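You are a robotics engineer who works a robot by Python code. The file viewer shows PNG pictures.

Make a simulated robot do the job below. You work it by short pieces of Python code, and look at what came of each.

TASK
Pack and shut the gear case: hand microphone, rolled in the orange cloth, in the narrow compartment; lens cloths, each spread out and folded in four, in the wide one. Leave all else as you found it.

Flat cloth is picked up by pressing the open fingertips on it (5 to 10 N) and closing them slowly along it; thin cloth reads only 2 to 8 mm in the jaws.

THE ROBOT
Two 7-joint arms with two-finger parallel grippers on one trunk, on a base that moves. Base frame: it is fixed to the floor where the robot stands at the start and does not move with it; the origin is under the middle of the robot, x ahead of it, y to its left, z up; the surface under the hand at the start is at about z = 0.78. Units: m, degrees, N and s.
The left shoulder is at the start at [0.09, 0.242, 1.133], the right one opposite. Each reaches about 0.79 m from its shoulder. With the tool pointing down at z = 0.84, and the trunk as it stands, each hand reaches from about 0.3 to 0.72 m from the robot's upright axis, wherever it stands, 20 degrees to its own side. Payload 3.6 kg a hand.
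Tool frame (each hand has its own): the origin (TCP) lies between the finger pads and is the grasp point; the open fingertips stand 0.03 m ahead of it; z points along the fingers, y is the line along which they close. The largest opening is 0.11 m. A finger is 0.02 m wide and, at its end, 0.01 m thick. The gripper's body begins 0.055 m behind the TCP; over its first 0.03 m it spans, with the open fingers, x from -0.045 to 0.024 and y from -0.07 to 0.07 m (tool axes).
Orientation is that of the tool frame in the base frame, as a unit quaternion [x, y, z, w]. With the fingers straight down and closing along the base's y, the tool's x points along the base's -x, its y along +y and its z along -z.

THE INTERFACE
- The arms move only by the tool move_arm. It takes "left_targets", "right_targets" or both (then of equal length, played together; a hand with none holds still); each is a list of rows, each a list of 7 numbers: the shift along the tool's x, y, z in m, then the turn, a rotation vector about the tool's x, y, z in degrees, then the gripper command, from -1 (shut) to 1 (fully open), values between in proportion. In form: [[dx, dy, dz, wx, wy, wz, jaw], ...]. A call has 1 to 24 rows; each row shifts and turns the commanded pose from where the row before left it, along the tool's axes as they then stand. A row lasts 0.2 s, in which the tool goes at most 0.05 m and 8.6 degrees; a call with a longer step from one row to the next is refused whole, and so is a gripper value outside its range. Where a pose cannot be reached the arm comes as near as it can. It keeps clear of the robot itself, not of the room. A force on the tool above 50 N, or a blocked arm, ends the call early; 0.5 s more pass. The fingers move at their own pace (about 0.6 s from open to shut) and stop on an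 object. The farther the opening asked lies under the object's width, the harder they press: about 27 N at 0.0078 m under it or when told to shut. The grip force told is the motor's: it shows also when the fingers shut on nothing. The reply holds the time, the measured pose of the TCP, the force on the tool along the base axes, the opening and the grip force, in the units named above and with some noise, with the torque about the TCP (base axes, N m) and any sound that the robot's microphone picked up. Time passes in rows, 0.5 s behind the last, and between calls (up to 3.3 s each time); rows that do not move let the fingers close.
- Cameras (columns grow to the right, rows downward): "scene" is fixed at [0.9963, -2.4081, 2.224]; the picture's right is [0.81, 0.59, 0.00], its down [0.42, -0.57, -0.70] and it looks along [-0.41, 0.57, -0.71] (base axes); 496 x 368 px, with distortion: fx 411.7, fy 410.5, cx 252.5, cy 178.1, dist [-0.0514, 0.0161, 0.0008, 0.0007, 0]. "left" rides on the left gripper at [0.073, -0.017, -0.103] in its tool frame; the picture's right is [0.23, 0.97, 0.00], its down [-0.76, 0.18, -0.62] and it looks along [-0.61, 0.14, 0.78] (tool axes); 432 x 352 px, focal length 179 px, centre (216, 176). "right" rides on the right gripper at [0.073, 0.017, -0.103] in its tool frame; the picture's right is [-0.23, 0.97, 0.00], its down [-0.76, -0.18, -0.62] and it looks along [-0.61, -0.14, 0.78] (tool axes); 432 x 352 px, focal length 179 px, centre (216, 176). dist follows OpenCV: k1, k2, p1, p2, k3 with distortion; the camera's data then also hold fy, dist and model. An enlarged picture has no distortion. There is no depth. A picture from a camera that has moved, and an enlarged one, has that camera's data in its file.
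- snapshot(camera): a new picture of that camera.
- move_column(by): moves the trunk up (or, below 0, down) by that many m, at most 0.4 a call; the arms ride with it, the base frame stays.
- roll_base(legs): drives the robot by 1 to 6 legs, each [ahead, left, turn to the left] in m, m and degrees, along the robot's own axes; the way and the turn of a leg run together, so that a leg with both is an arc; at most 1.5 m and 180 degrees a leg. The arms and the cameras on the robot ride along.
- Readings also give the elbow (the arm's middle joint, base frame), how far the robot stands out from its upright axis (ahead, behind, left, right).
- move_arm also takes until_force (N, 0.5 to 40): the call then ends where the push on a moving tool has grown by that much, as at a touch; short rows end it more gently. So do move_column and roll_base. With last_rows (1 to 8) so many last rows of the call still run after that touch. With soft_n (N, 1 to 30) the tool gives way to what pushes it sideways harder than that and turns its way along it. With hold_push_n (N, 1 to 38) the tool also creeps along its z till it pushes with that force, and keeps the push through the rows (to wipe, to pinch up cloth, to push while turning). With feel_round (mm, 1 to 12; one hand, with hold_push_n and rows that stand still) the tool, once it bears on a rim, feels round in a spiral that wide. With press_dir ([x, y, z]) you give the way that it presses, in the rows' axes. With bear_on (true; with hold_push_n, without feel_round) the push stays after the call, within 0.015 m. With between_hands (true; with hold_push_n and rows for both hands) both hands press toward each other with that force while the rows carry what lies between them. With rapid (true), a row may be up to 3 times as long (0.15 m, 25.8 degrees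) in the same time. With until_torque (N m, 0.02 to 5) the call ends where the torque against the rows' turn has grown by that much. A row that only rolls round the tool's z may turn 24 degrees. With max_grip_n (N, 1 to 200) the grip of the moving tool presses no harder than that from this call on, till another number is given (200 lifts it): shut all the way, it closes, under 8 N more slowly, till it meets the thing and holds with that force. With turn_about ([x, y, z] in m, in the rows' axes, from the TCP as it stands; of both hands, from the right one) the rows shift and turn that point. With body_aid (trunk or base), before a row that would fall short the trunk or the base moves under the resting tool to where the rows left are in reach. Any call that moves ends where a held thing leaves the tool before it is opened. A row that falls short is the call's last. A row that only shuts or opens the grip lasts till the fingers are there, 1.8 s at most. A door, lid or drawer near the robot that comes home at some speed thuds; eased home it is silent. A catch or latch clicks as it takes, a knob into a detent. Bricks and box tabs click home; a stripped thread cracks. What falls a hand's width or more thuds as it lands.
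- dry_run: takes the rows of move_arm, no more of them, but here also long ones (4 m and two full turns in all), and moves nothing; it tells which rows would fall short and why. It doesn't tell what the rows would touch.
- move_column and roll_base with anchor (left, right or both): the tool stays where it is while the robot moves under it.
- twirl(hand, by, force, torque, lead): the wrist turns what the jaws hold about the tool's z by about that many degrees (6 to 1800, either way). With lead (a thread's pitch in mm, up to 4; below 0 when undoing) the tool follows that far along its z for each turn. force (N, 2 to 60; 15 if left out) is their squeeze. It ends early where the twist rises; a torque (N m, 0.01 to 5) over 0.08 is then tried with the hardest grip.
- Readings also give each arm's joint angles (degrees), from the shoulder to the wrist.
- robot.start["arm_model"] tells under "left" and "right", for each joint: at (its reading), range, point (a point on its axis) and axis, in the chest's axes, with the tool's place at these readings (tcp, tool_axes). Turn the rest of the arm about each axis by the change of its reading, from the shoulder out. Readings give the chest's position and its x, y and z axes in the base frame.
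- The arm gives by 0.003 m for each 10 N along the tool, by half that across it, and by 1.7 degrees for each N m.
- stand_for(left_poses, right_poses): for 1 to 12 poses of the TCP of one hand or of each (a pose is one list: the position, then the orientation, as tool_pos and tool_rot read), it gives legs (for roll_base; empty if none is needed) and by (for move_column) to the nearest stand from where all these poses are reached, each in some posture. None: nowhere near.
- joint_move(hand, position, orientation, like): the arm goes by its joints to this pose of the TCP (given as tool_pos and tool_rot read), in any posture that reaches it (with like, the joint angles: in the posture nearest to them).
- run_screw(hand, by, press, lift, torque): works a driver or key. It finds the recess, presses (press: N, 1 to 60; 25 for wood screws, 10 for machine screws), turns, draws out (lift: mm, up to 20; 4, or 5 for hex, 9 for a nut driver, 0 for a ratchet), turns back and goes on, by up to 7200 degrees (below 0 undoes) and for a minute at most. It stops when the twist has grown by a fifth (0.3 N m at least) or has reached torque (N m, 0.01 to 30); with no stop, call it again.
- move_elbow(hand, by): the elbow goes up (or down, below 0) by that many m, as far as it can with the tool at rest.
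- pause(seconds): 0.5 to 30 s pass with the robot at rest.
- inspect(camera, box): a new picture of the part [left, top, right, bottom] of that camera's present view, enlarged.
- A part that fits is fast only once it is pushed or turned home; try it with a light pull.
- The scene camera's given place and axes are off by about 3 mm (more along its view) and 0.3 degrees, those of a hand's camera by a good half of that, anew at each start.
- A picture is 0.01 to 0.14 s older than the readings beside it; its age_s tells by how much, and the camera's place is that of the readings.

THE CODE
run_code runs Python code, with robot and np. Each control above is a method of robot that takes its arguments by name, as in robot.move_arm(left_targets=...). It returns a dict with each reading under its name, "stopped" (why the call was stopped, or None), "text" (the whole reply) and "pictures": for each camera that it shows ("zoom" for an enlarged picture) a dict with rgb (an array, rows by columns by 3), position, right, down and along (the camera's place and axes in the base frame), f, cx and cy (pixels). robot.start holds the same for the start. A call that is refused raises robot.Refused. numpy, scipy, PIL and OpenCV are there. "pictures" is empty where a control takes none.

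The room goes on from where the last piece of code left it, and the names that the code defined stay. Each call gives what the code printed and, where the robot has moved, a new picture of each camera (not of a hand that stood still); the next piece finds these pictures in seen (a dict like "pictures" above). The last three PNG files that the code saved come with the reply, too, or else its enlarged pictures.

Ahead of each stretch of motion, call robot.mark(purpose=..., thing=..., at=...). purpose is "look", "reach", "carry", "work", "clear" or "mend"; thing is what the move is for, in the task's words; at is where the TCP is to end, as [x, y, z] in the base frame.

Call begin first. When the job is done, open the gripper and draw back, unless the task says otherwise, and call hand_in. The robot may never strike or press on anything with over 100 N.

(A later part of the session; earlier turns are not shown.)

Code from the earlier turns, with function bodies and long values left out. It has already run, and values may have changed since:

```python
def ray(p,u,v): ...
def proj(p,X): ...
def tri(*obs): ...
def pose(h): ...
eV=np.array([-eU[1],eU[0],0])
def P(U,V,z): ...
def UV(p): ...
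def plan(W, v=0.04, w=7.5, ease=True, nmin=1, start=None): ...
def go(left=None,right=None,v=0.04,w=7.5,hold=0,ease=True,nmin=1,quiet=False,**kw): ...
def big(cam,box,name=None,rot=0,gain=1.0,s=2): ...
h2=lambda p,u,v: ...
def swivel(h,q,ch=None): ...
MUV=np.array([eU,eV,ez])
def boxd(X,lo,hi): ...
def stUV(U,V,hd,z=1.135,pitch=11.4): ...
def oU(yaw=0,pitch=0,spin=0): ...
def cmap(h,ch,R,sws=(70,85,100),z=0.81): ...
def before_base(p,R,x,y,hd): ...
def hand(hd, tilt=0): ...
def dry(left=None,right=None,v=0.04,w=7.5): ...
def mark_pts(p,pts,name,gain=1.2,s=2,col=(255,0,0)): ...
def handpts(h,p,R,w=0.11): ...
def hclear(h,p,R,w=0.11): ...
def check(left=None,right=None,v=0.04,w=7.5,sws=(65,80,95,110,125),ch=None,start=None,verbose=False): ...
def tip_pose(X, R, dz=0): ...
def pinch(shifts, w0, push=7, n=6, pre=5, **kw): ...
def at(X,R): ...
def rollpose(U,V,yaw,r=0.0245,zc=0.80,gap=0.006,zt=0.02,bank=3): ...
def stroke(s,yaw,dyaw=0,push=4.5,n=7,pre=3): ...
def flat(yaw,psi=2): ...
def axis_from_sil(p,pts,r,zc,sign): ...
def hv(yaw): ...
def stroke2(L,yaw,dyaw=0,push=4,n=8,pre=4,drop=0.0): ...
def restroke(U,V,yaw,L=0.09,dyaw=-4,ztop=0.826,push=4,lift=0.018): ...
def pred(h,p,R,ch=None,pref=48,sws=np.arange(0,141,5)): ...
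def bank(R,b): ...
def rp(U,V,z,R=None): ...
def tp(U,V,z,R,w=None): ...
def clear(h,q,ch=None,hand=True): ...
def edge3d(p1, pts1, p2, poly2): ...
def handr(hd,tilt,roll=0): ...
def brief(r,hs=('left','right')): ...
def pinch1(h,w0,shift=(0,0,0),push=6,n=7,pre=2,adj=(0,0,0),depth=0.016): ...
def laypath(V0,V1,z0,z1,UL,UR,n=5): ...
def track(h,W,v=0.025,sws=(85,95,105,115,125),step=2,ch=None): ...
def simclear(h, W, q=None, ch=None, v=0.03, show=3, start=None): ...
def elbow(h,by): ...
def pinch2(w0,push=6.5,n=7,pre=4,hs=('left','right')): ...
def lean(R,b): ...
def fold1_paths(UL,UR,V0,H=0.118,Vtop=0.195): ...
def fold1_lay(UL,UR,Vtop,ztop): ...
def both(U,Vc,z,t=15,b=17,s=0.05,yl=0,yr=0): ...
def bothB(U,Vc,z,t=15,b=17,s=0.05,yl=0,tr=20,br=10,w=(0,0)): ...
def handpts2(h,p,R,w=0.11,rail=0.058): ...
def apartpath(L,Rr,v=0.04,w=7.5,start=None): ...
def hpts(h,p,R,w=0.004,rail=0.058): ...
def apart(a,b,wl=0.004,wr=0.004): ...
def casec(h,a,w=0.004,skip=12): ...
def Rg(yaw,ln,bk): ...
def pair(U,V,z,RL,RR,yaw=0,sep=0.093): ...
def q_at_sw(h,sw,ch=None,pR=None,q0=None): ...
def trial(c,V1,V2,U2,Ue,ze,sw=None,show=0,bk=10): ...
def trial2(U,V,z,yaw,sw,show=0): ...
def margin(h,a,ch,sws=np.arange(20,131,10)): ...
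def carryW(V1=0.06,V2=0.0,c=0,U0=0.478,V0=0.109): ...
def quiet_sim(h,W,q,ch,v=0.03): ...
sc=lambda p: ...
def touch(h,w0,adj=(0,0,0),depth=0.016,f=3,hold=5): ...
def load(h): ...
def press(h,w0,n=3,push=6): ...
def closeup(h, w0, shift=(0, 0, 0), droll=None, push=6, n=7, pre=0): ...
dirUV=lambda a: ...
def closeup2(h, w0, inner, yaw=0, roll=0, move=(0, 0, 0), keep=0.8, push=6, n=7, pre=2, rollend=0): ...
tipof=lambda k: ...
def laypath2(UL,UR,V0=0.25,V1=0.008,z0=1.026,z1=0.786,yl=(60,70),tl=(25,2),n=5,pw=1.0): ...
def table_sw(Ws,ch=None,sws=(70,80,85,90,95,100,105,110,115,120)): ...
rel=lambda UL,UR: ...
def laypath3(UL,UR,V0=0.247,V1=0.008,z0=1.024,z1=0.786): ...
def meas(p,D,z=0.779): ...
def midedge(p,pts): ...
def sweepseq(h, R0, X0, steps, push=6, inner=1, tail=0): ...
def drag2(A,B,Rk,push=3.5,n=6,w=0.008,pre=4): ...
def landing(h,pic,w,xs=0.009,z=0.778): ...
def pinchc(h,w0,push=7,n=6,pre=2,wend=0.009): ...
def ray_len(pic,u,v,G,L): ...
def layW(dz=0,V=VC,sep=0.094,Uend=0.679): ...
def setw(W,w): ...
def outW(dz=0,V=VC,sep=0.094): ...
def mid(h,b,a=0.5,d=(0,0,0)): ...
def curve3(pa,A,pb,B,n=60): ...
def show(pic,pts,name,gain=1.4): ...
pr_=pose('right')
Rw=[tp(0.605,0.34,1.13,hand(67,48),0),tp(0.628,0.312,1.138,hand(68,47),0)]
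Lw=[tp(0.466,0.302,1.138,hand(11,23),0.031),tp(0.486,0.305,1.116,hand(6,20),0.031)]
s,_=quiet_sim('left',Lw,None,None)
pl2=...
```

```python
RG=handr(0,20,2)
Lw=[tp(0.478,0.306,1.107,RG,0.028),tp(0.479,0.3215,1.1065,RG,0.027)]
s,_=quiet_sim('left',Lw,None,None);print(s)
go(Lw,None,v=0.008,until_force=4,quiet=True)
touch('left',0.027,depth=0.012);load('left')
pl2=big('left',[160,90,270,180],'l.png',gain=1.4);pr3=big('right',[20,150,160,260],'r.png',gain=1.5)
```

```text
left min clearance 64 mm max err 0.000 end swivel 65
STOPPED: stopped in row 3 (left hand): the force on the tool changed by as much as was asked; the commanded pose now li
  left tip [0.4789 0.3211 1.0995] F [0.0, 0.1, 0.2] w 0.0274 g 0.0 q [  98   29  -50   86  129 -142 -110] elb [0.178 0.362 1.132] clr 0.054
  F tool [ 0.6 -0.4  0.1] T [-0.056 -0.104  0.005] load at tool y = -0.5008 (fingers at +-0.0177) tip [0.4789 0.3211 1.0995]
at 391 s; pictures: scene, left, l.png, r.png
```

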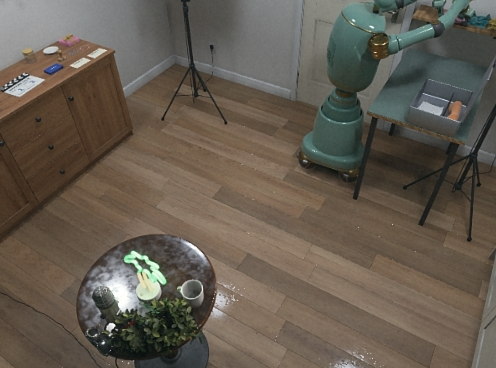

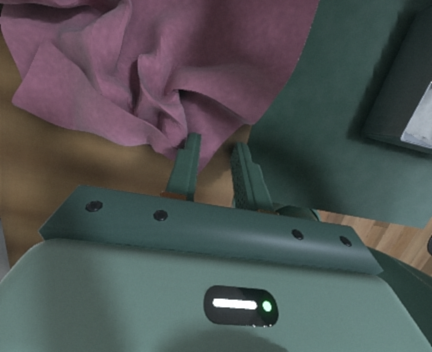

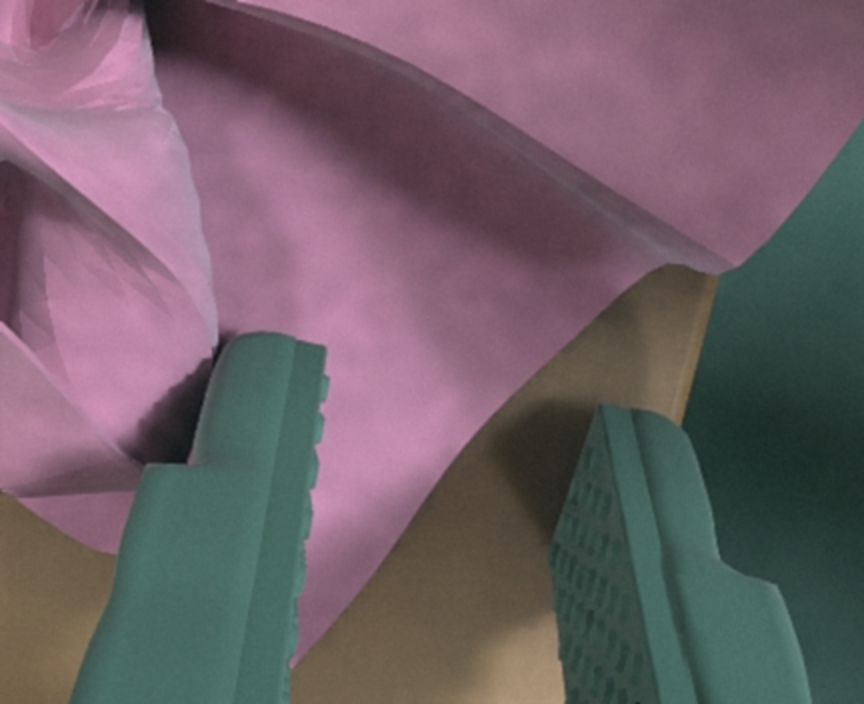

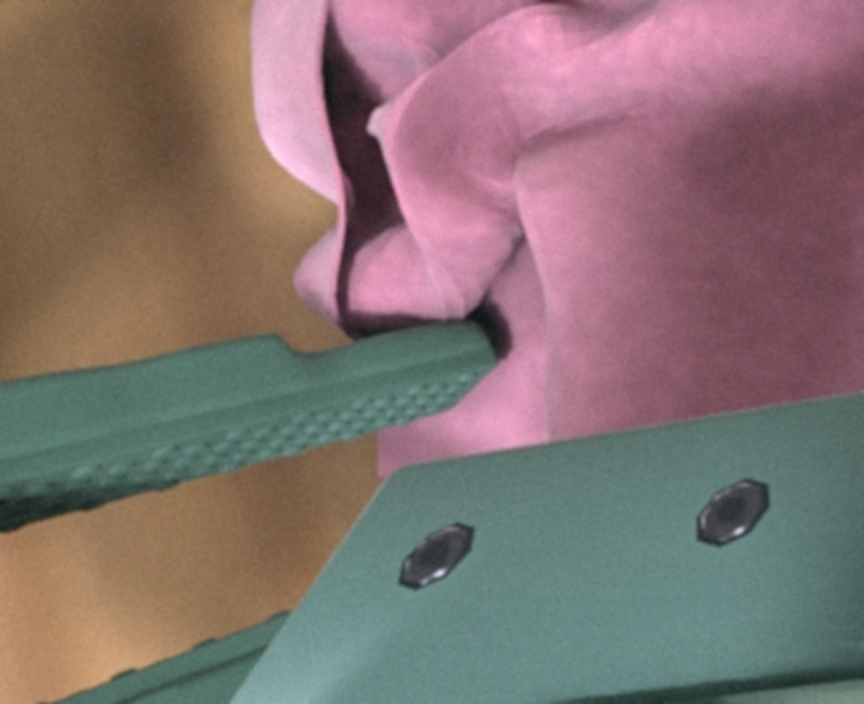

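```python
closeup2('left',0.027,-1,keep=0.85,push=6)
pl2=big('left',[160,90,270,180],'l.png',gain=1.4);pr3=big('right',[20,150,160,260],'r.png',gain=1.5)
```

```text
left tip [0.4782 0.3325 1.0997] F [-0.1, -1.0, 5.1] w 0.0014 g 26.7 q [  98   30  -49   84  128 -142 -112] elb [0.176 0.364 1.13 ] clr 0.054
at 394 s; pictures: scene, left, l.png, r.png
```

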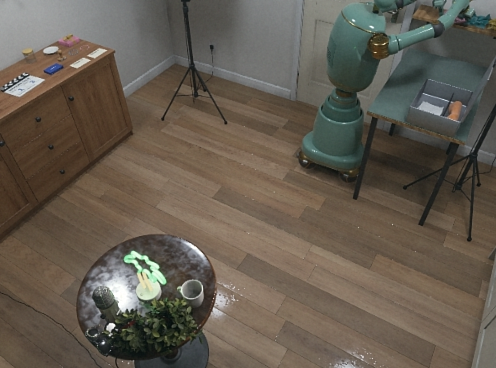

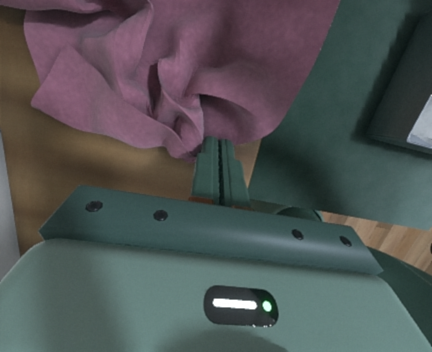

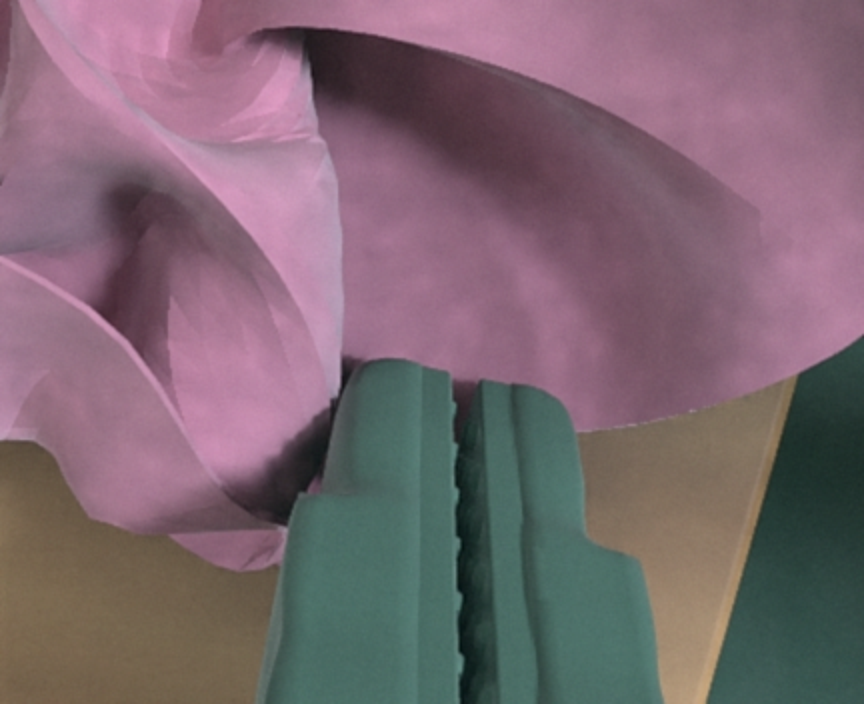

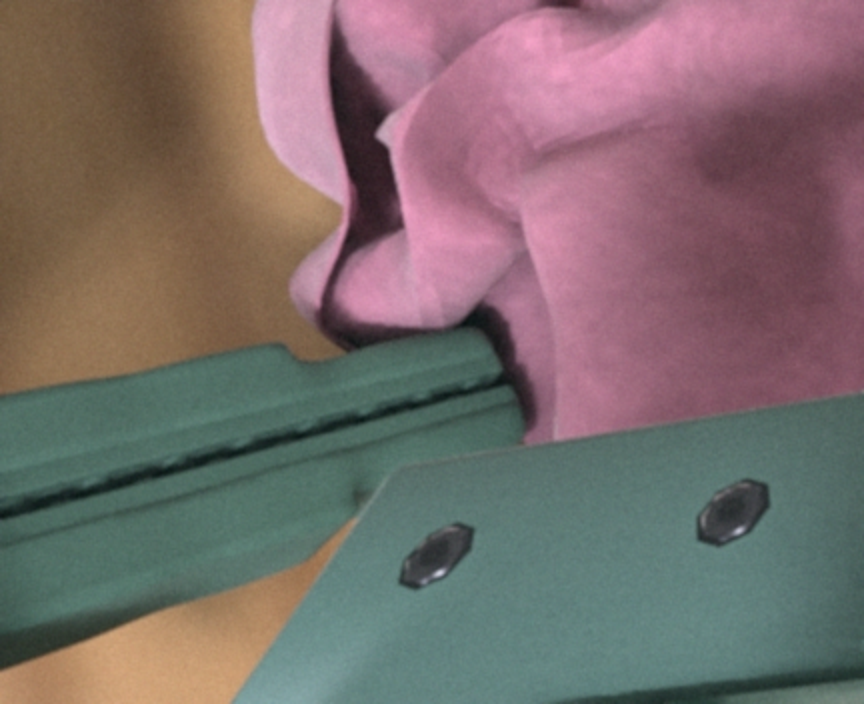

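```python
robot.mark(purpose="carry",thing="pink lens cloth",at=[float(x) for x in P(0.48,0.165,1.15)])
go([tp(0.462,0.315,1.13,hand(3,18),0)],[tp(0.632,0.303,1.138,hand(62,47),0)],v=0.015)
pl2=big('left',[130,60,300,200],'l.png',gain=1.4);pr3=big('right',[0,60,260,260],'r.png',gain=1.5)
```

```text
left tip [0.4634 0.3156 1.1268] F [0.2, 0.2, 0.1] w 0.0014 g 26.6 q [ 106   32  -58   84  138 -140 -106] elb [0.165 0.367 1.17 ] clr 0.070
  right tip [0.632  0.3032 1.1375] F [0.1, -0.3, 0.2] w 0.002 g 3.3 q [ 118   -1  -87   50 -118   70    8] elb [ 0.51  -0.118  1.22 ]
at 395 s; pictures: scene, right, left, l.png, r.png
```

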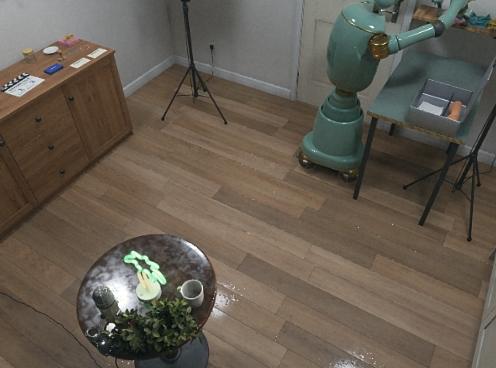

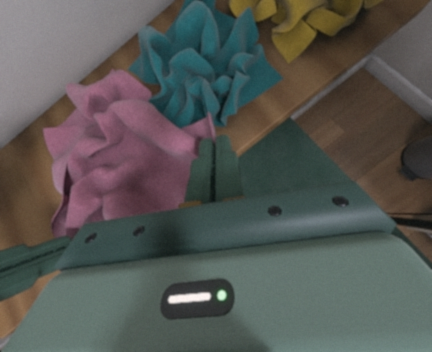

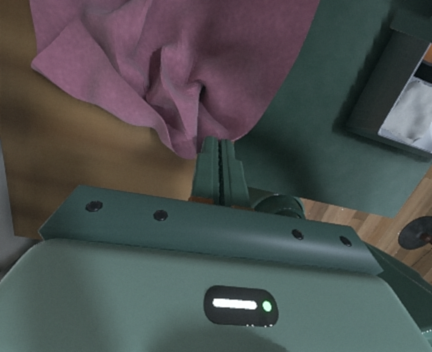

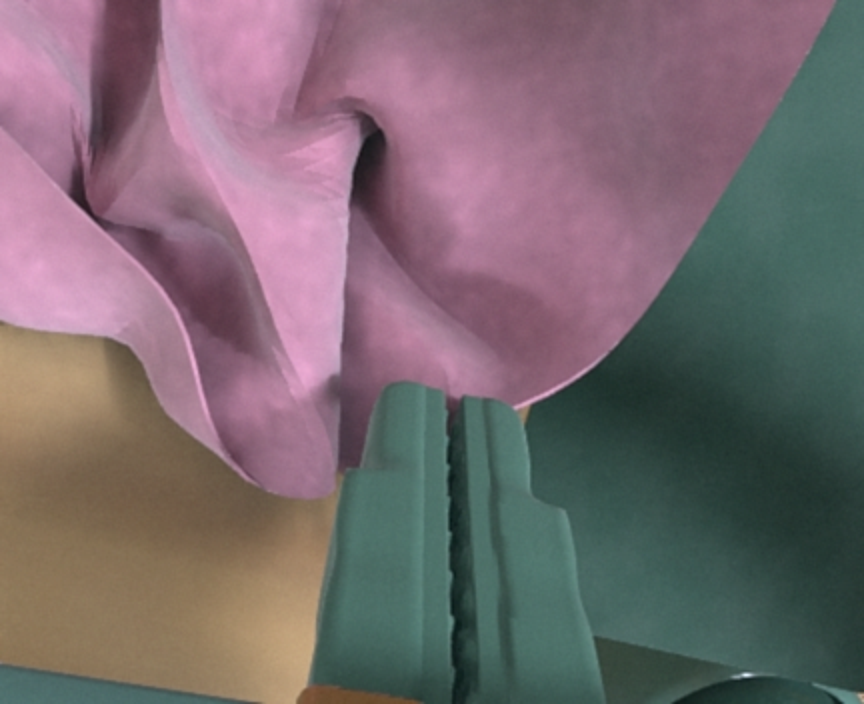

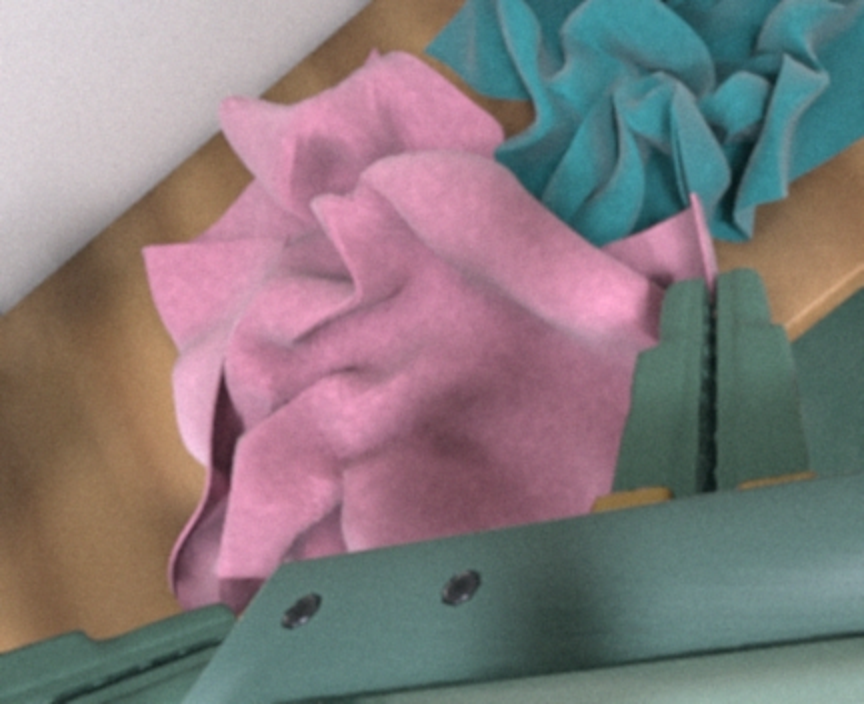

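```python
def shelfc(h,a,w=0.004): return boxd(hpts(h,a[0],a[1],w)@MUV.T,[0.30,0.295,1.075],[0.93,0.51,1.098]).min()
def lay4(UL,UR,hl,tl,hr,tr,V0=0.243,V1=0.004,z0=1.026,z1=0.788,ln=(24,22)):
    Lw=[];Rw=[]
    for k in range(5):
        a=k/4;V=V0+(V1-V0)*a;z=z0+(z1-z0)*a
        Lw.append(tp(UL,V,z,lean(hand(hl[0]+(hl[1]-hl[0])*a,tl[0]+(tl[1]-tl[0])*a),ln[0]*(1-a)+13*a),0));Rw.append(tp(UR,V,z,lean(hand(hr[0]+(hr[1]-hr[0])*a,tr[0]+(tr[1]-tr[0])*a),ln[1]),0))
    return Lw,Rw
def report(Lw,Rw,q=None,ch=None,start=None):
    rows,PO=plan({'left':Lw,'right':Rw},0.025,start=start)
    print('shelf L',np.round([1000*shelfc('left',a) for a in PO['left']]).astype(int));print('shelf R',np.round([1000*shelfc('right',a) for a in PO['right']]).astype(int))
    print('apart',np.round([1000*apart(a,b) for a,b in zip(PO['left'],PO['right'])]).astype(int))
    print('case R',min(casec('right',a) for a in PO['right']).round(3))
DL=[tp(0.42,0.26,1.14,lean(hand(10,16),6),0),tp(0.37,0.16,1.12,lean(hand(15,12),15),0)]
DR=[tp(0.628,0.255,1.14,hand(45,42),0),tp(0.597,0.16,1.12,lean(hand(22,32),10),0)]
LL,LR=lay4(0.363,0.590,(15,5),(12,12),(18,8),(28,24))
report(DL+LL,DR+LR)
simclear('left',DL+LL,show=2);simclear('right',DR+LR,show=4)
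print(dry(DL+LL,DR+LR))
```

```text
shelf L [ 29  36  41  51  69  92 112 123 119 102  79  58  51  44  49  69  89 106 126 147 168 188 209 230 251 273 295 306]
shelf R [ 34  37  44  55  73  92 111 123 120 103  80  58  46  42  53  75  96 115 135 157 179 202 224 247 269 292 315 326]
apart [68 69 70 61 55 48 41 32 31 33 36 38 40 41 42 43 43 43 44 44 45 44 44 43 43 43 43 42]
case R 0.0
   0 [0.45 0.3  1.16] err0.000 sw75 clr68 [ 109   33  -61   87  139 -138 -103] [0.16 0.37 1.18]
   2 [0.41 0.26 1.17] err0.000 sw99 clr70 [ 118   35  -70  100  145 -137  -87] [0.14 0.37 1.22]
   4 [0.38 0.19 1.16] err0.000 sw135 clr93 [ 133   32  -86  110  147 -124  -80] [0.13 0.34 1.28]
   6 [0.36 0.15 1.15] err0.000 sw159 clr134 [ 147   26  -99  116  147 -111  -79] [0.13 0.3  1.34]
   8 [0.36 0.19 1.11] err0.000 sw149 clr112 [ 143   30 -103  122  138 -111  -78] [0.12 0.33 1.31]
   10 [0.36 0.23 1.06] err0.000 sw136 clr87 [ 136   35 -107  127  125 -110  -77] [0.12 0.35 1.28]
   12 [0.36 0.2  1.02] err0.000 sw137 clr94 [ 131   30 -109  129  120 -107  -72] [0.15 0.34 1.26]
   14 [0.36 0.15 0.97] err0.000 sw140 clr92 [ 126   22 -110  131  115 -104  -64] [0.2  0.32 1.25]
   16 [0.36 0.11 0.93] err0.000 sw141 clr72 [ 120   14 -111  130  110 -101  -58] [0.24 0.3  1.22]
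   18 [0.36 0.07 0.89] err0.000 sw140 clr48 [ 114    6 -113  127  105 -100  -54] [0.27 0.27 1.19]
   20 [0.36 0.03 0.85] err0.000 sw139 clr27 [ 107   -1 -115  122   99  -98  -51] [0.29 0.24 1.15]
   22 [ 0.36 -0.    0.82] err0.000 sw138 clr34 [ 102   -6 -117  118   95  -97  -50] [0.3  0.21 1.12]
left min clearance 27 mm max err 0.000 end swivel 138
   0 [0.62 0.28 1.16] err0.000 sw121 clr174 [ 119   -1  -88   52 -120   73   12] [ 0.51 -0.12  1.23]
   4 [0.59 0.17 1.15] err0.000 sw134 clr230 [ 128   13  -95   82 -128   93   48] [ 0.54 -0.19  1.27]
   8 [0.58 0.21 1.08] err0.000 sw127 clr165 [ 118    8  -94   81 -135   88   69] [ 0.54 -0.16  1.22]
   12 [0.58 0.17 0.99] err0.000 sw119 clr164 [ 108   16  -97   94 -145   84   84] [ 0.57 -0.19  1.16]
   16 [0.58 0.09 0.91] err0.000 sw129 clr240 [ 115   25 -119  110 -146   68  110] [ 0.58 -0.24  1.18]
   20 [0.58 0.   0.82] err0.000 sw129 clr332 [ 112   32 -133  119 -162   61  128] [ 0.59 -0.28  1.16]
   21 [ 0.58 -0.01  0.81] err0.001 sw133 clr344 [ 113   31 -138  119 -164   59  133] [ 0.59 -0.28  1.17]
right min clearance 132 mm max err 0.001 end swivel 133
True
at 395 s; pictures: scene
```

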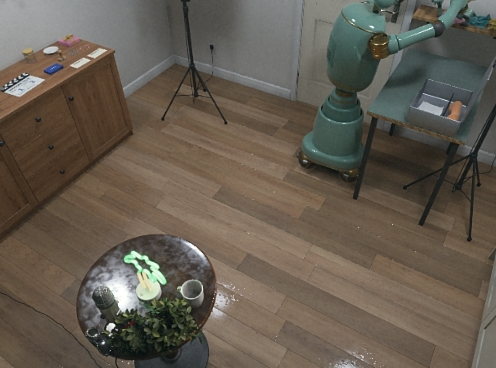

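```python
def lay5(UL,UR,A,B,V0=0.248,V1=0.01,z0=1.026,z1=0.789):
    # A,B: ((heading,tilt,lean) at the start, the same at the end) for left and right
    out=[]
    for U,(s,e) in((UL,A),(UR,B)):
        s=np.array(s,float);e=np.array(e,float);L=[]
        for a in np.linspace(0,1,5):
            k=s+(e-s)*a;L.append(tp(U,V0+(V1-V0)*a,z0+(z1-z0)*a,lean(hand(k[0],k[1]),k[2]),0))
        out.append(L)
    return out
B=((18,28,20),(4,26,-8))
for A,D2 in [(((15,15,12),(10,12,0)),(15,15,4)),(((30,18,10),(15,12,0)),(25,18,2)),(((25,22,12),(10,15,0)),(20,22,2)),(((35,24,6),(15,15,0)),(25,22,0)),(((25,15,16),(10,12,5)),(20,15,0))]:
    DL=[tp(0.425,0.26,1.14,lean(hand(10,18),2),0),tp(0.375,0.165,1.12,lean(hand(D2[0],D2[1]),D2[2]),0)]
    DR=[tp(0.63,0.255,1.14,hand(45,42),0),tp(0.602,0.165,1.12,lean(hand(24,32),8),0)]
    LL,LR=lay5(0.365,0.592,A,B)
    rows,PO=plan({'left':DL+LL,'right':DR+LR},0.025)
    s,q=quiet_sim('left',DL+LL,None,None)
    print(A,s,'| shelf %.3f %.3f apart %.3f case %.3f'%(min(shelfc('left',a) for a in PO['left'][3:]),min(shelfc('right',a) for a in PO['right'][3:]),min(apart(a,b) for a,b in zip(PO['left'],PO['right'])),min(casec('right',a) for a in PO['right'])))
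```

```text
((15, 15, 12), (10, 12, 0)) left min clearance 12 mm max err 0.000 end swivel 112 | shelf 0.019 0.034 apart 0.030 case 0.031
((30, 18, 10), (15, 12, 0)) left min clearance 19 mm max err 0.000 end swivel 105 | shelf 0.022 0.035 apart 0.030 case 0.031
((25, 22, 12), (10, 15, 0)) left min clearance 30 mm max err 0.000 end swivel 100 | shelf 0.025 0.035 apart 0.038 case 0.031
((35, 24, 6), (15, 15, 0)) left min clearance 27 mm max err 0.000 end swivel 103 | shelf 0.022 0.035 apart 0.038 case 0.031
((25, 15, 16), (10, 12, 5)) left min clearance -9 mm max err 0.000 end swivel 120 | shelf 0.029 0.034 apart 0.031 case 0.031
at 395 s; pictures: none, as the robot has not moved
```

```python
A=((25,22,13),(10,15,0))
DL=[tp(0.425,0.26,1.14,lean(hand(10,18),2),0),tp(0.376,0.165,1.12,lean(hand(20,22),2),0)]
DR=[tp(0.63,0.255,1.14,hand(45,42),0),tp(0.600,0.165,1.12,lean(hand(24,32),8),0)]
LL,LR=lay5(0.366,0.590,A,B)
if dry(DL+LL,DR+LR):
    go(DL,DR,v=0.022)
    print(quiet_sim('left',LL,None,None)[0])
    pl2=big('left',[0,0,432,260],'l.png',gain=1.2);pr3=big('right',[0,0,432,260],'r.png',gain=1.2);pt=big('scene',[420,0,490,70],'s.png',gain=1.3)
```

```text
left tip [0.3762 0.1647 1.1191] F [4.7, 0.8, 0.0] w 0.0014 g 26.1 q [ 124   34  -74  122  142 -126  -60] elb [0.142 0.358 1.242] clr 0.079
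  right tip [0.5978 0.1644 1.1201] F [-4.5, -0.2, 0.0] w 0.0022 g 4.0 q [ 128   13  -95   84 -128   98   54] elb [ 0.535 -0.192  1.269] 
left min clearance 29 mm max err 0.000 end swivel 100
at 399 s; pictures: scene, right, left, l.png, r.png, s.png
```

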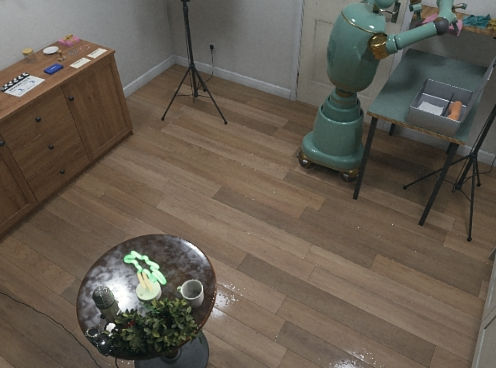

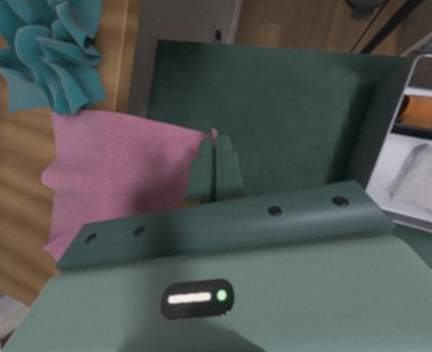

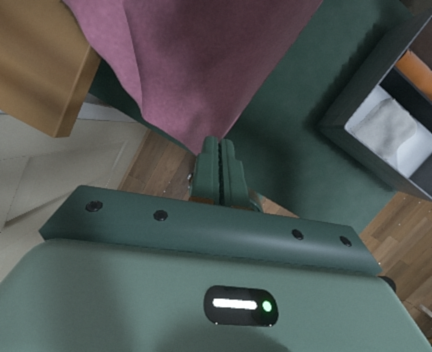

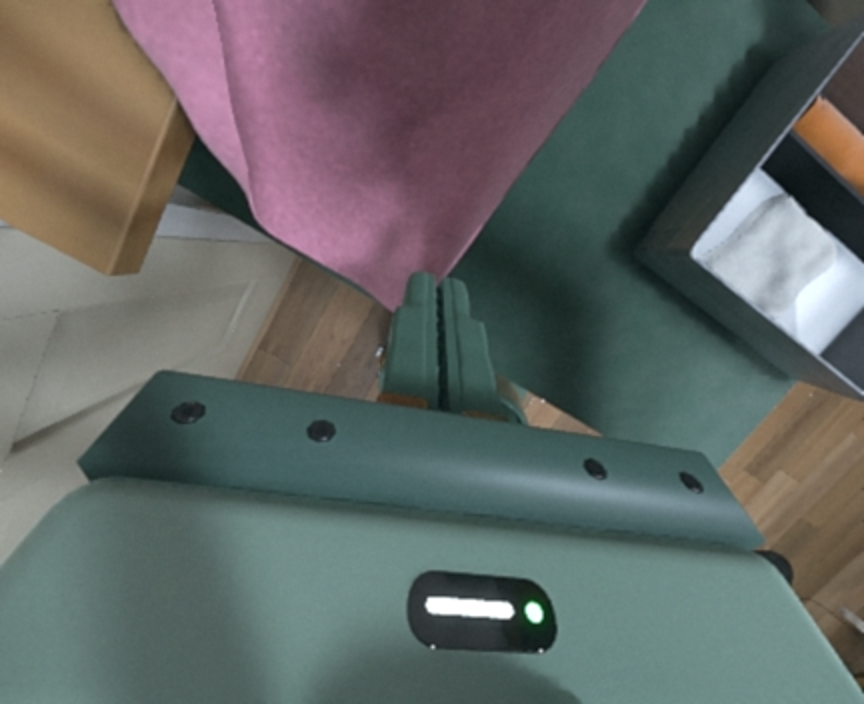

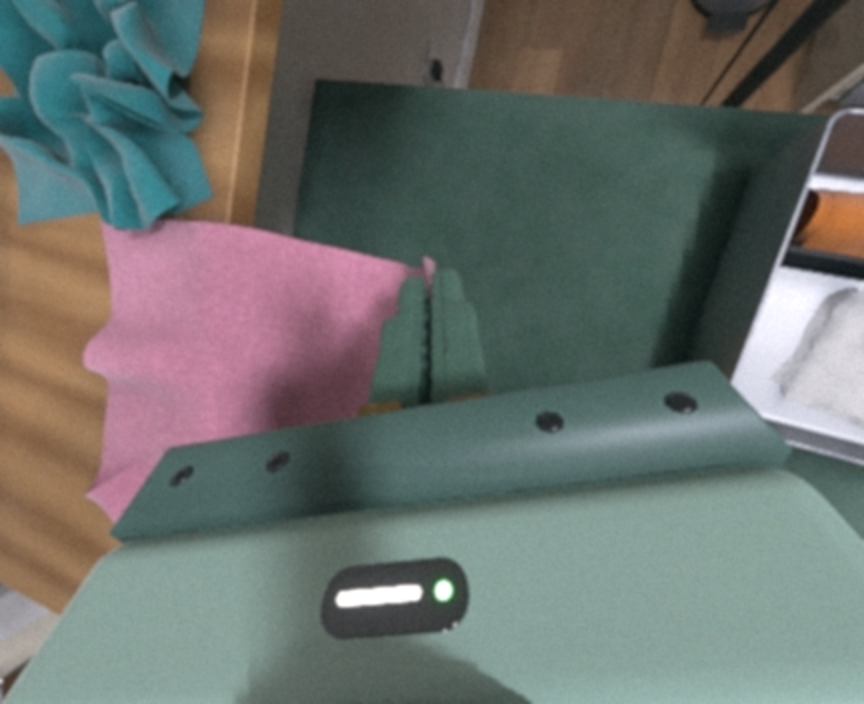

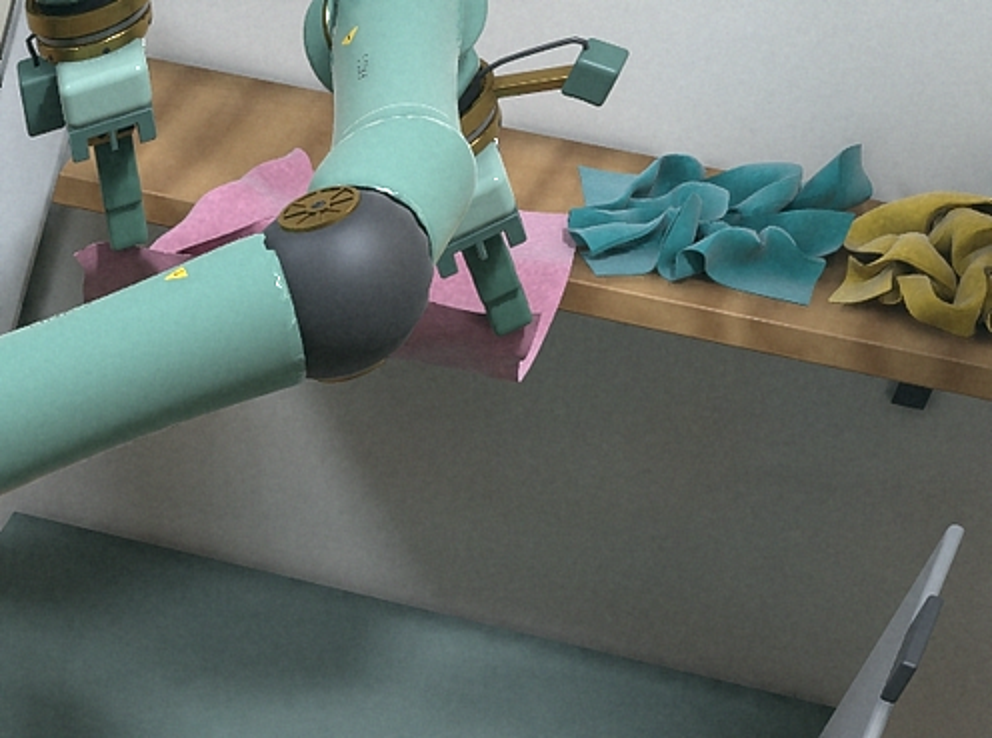

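```python
LL,LR=lay5(0.369,0.584,A,B)
EL=[tp(0.379,0.145,1.10,lean(hand(21,22),3),0),tp(0.378,0.105,1.062,lean(hand(22,22),3),0)]
ER=[tp(0.593,0.145,1.10,lean(hand(22,31),9),0),tp(0.592,0.105,1.062,lean(hand(20,30),12),0)]
s,q=quiet_sim('left',EL+LL,None,None);print(s);report(EL+LL,ER+LR)
if float(s.split()[3])>=20 and dry(EL+LL,ER+LR):
    go(EL,ER,v=0.02)
    print(quiet_sim('left',LL,None,None)[0])
    pt=big('scene',[415,10,485,80],'s.png',gain=1.3)
```

```text
left min clearance 27 mm max err 0.000 end swivel 101
shelf L [124 140 149 154 144 120  90  62  40  30  28  45  65  84 104 122 140 159 176 194 213 234 251 259]
shelf R [125 141 164 172 160 135 102  70  44  34  37  52  71  88 107 123 142 161 181 191 202 214 228 235]
apart [65 62 64 67 67 67 67 67 67 67 63 59 56 51 46 42 38 35 34 34 30 27 27 27]
case R 0.031
  left tip [0.3778 0.1048 1.0623] F [0.6, 0.4, 0.0] w 0.0014 g 26.9 q [ 121   24  -79  127  134 -121  -46] elb [0.193 0.33  1.235] clr 0.107
  right tip [0.5941 0.1056 1.0617] F [-0.1, -0.2, 0.0] w 0.002 g 3.8 q [ 124   26  -96  105 -134   96   69] elb [ 0.568 -0.25   1.237] 
left min clearance 28 mm max err 0.000 end swivel 100
at 401 s; pictures: scene, right, left, s.png
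```

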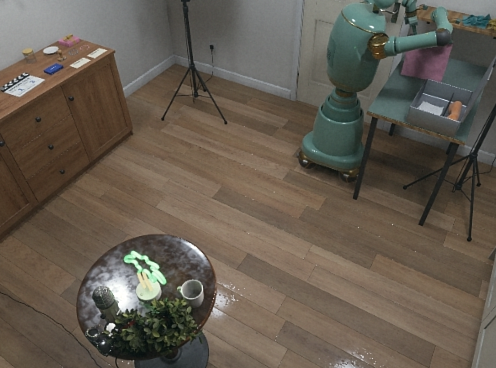

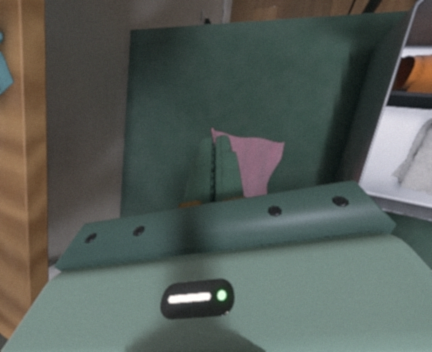

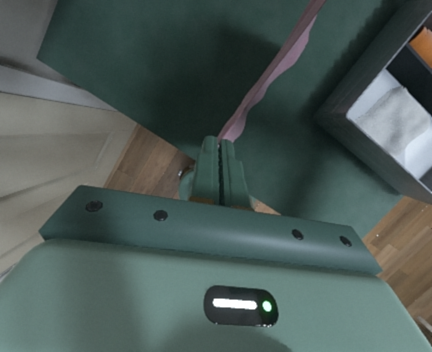

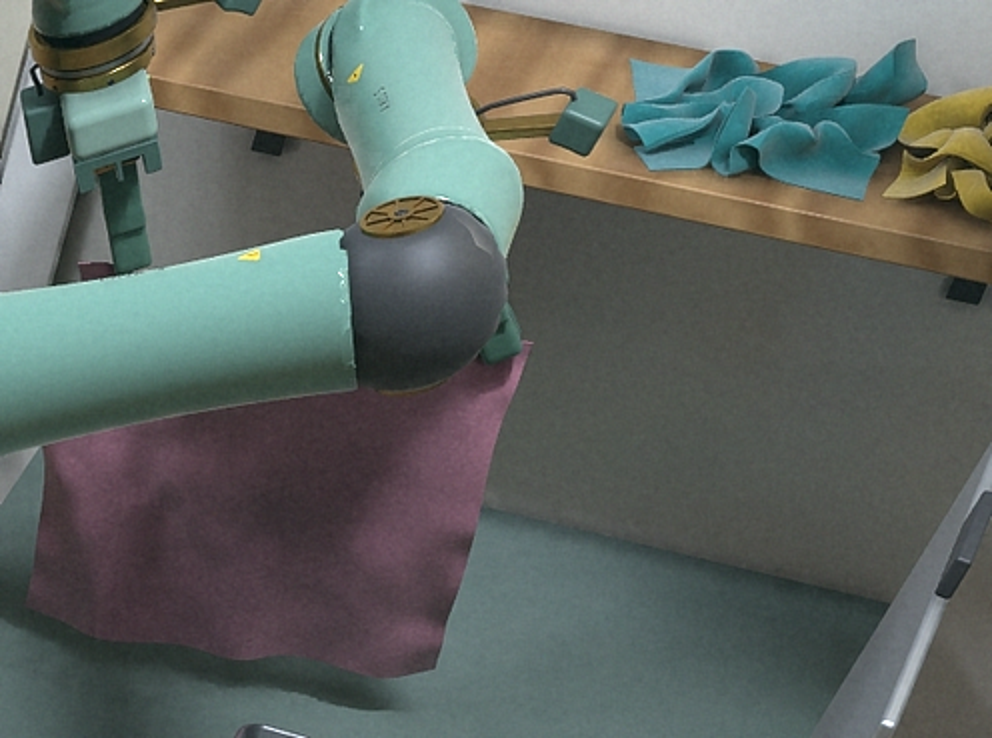

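```python
pt=big('scene',[400,25,470,95],'s.png',gain=1.3)
pr3=big('right',[150,80,330,220],'r.png',gain=1.2)
```

```text
at 404 s; pictures: s.png, r.png
```

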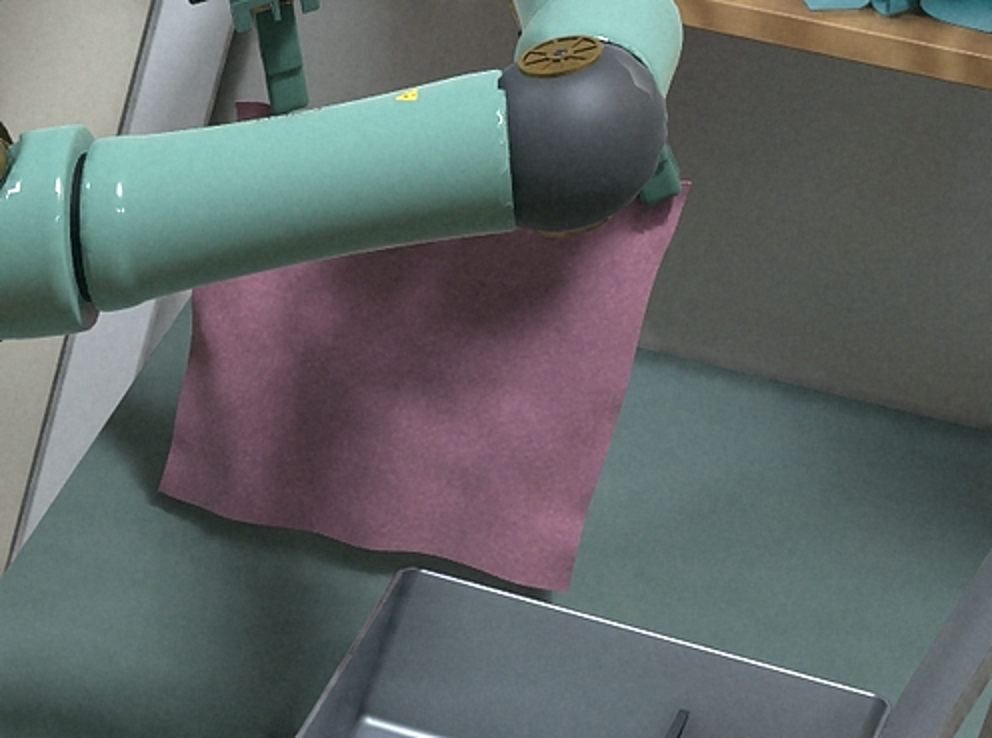

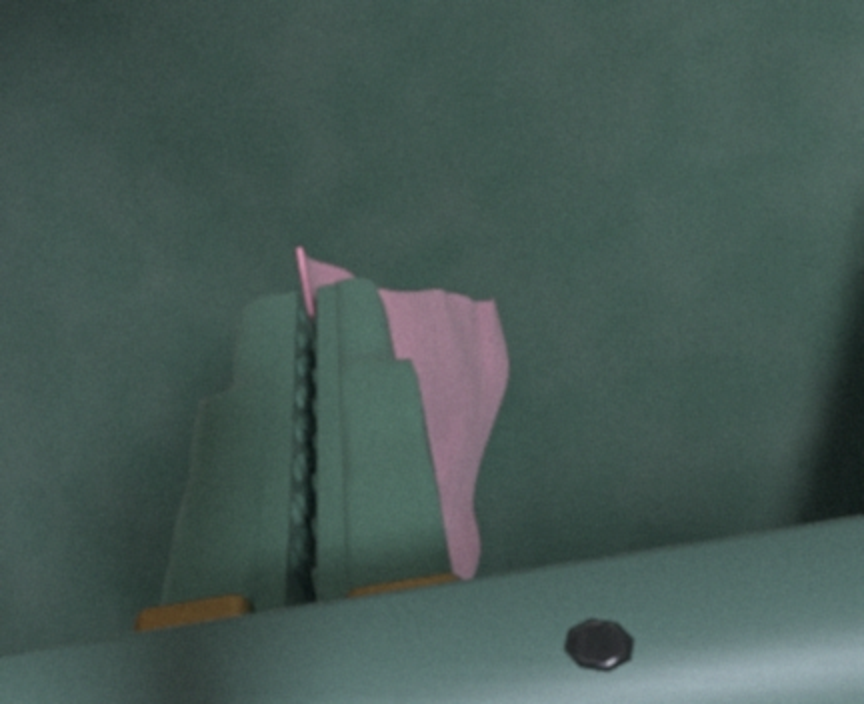

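```python
def onV(pic,u,v,V):
    o,d=ray(pic,u/2,v/2);t=(V-o@eV)/(d@eV);return UV(o+d*t)
for n,uv in {'BL':(160,490),'BR':(570,590),'TL':(237,103),'TR':(690,183)}.items(): print(n,np.round(onV(pt,*uv,0.107),3))
print(np.round(UV(tri(h2(pt,570,590),h2(pr3,493,300))[0]),3))
```

```text
BL [0.362 0.107 0.795]
BR [0.62  0.107 0.799]
TL [0.345 0.107 1.053]
TR [0.606 0.107 1.066]
[0.619 0.113 0.796]
at 404 s; pictures: none, as the robot has not moved
```

```python
LL,LR=lay5(0.369,0.584,((25,22,16),(10,15,0)),((18,28,21),(4,26,-8)),V0=0.267,V1=0.008,z0=1.049,z1=0.788)
s,q=quiet_sim('left',LL,None,None);print(s);report(LL,LR)
rows,PO=plan({'left':LL,'right':LR},0.01);mc=min(min(shelfc('left',a) for a in PO['left']),min(shelfc('right',a) for a in PO['right']));print(mc)
if float(s.split()[3])>=19 and mc>0.017 and dry(LL,LR):
    robot.mark(purpose="work",thing="pink lens cloth",at=[float(x) for x in P(0.477,0.008,0.818)])
    go(LL[:1],LR[:1],v=0.016,hold=2)
    s,q=quiet_sim('left',LL[1:],None,None);print(s)
    pt=big('scene',[410,15,480,90],'s.png',gain=1.3)
```

```text
left min clearance 25 mm max err 0.000 end swivel 100
shelf L [134 100  73  47  30  22  22  29  34  50  67  85 105 124 143 161 179 197 216 236 253 261]
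shelf R [149 108  74  48  31  22  22  25  37  54  69  86 105 122 140 160 181 191 202 215 229 237]
apart [67 67 66 65 64 64 63 60 57 54 49 45 42 39 36 34 34 32 29 27 27 27]
case R 0.029
0.021216744353366068
  left tip [0.3701 0.2675 1.0489] F [0.4, -0.3, 0.0] w 0.0014 g 26.9 q [ 113   44  -80  129  124 -132  -63] elb [0.104 0.39  1.185] clr 0.047
  right tip [0.584  0.2672 1.0486] F [-0.1, -0.4, 0.2] w 0.002 g 3.8 q [ 115    0  -92   69 -136   85   70] elb [ 0.519 -0.12   1.2  ] 
left min clearance 26 mm max err 0.000 end swivel 100
at 407 s; pictures: scene, right, left, s.png
```

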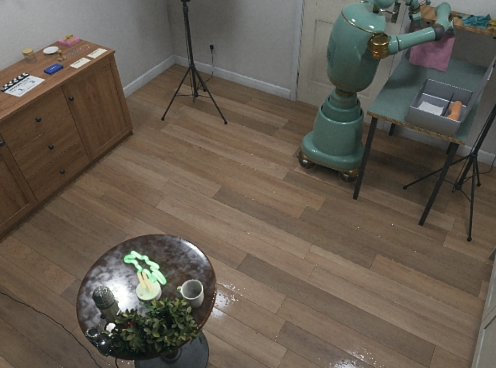

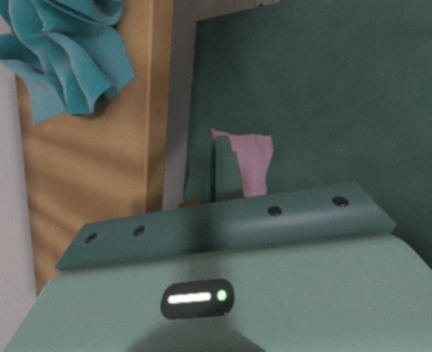

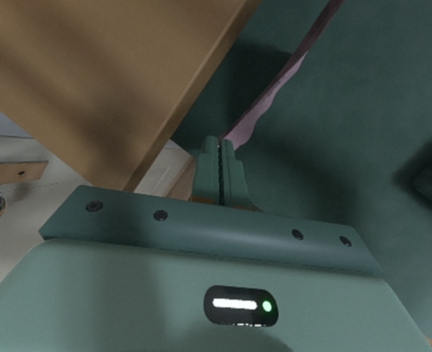

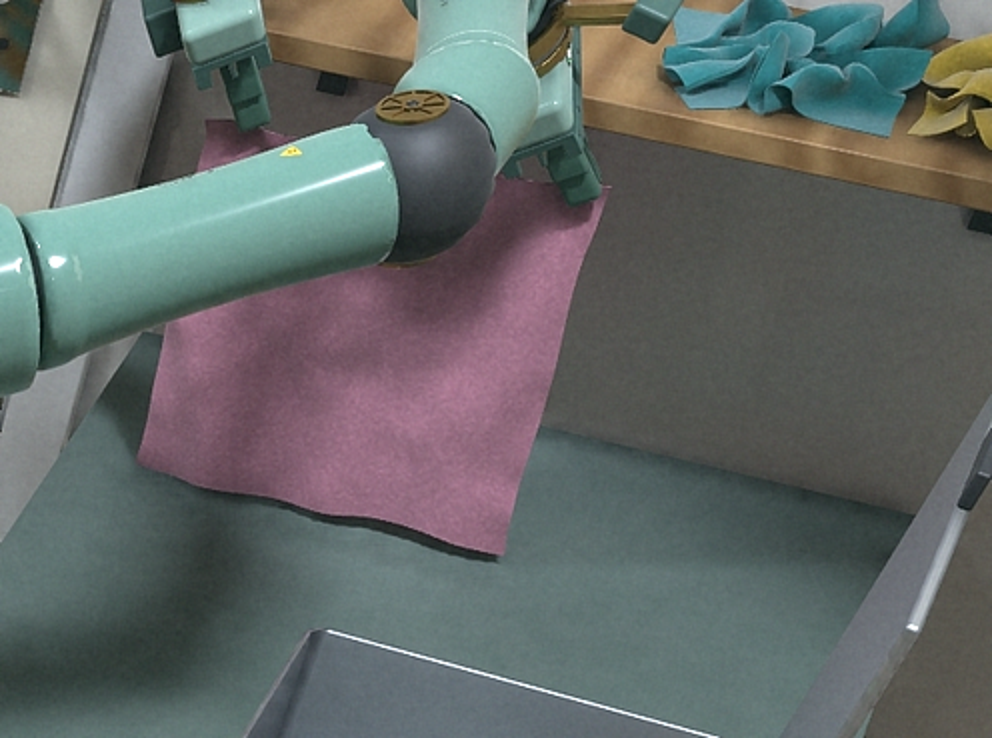

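```python
if dry(LL[1:],LR[1:]):
    go(LL[1:],LR[1:],v=0.022)
    pt=big('scene',[395,40,470,105],'s.png',gain=1.3);pl2=big('left',[0,0,432,260],'l.png',gain=1.2);pr3=big('right',[0,0,432,260],'r.png',gain=1.2)
```

```text
left tip [0.3679 0.0071 0.7878] F [0.2, 0.7, 0.4] w 0.0014 g 27.0 q [  75   11  -96  123   86 -116  -54] elb [0.228 0.275 0.988] clr 0.065
  right tip [0.583  0.0092 0.7877] F [-0.3, 0.2, 0.5] w 0.002 g 3.3 q [ 101   20 -117  103 -147   98   87] elb [ 0.578 -0.214  1.114]
at 412 s; pictures: scene, right, left, s.png, l.png, r.png
```

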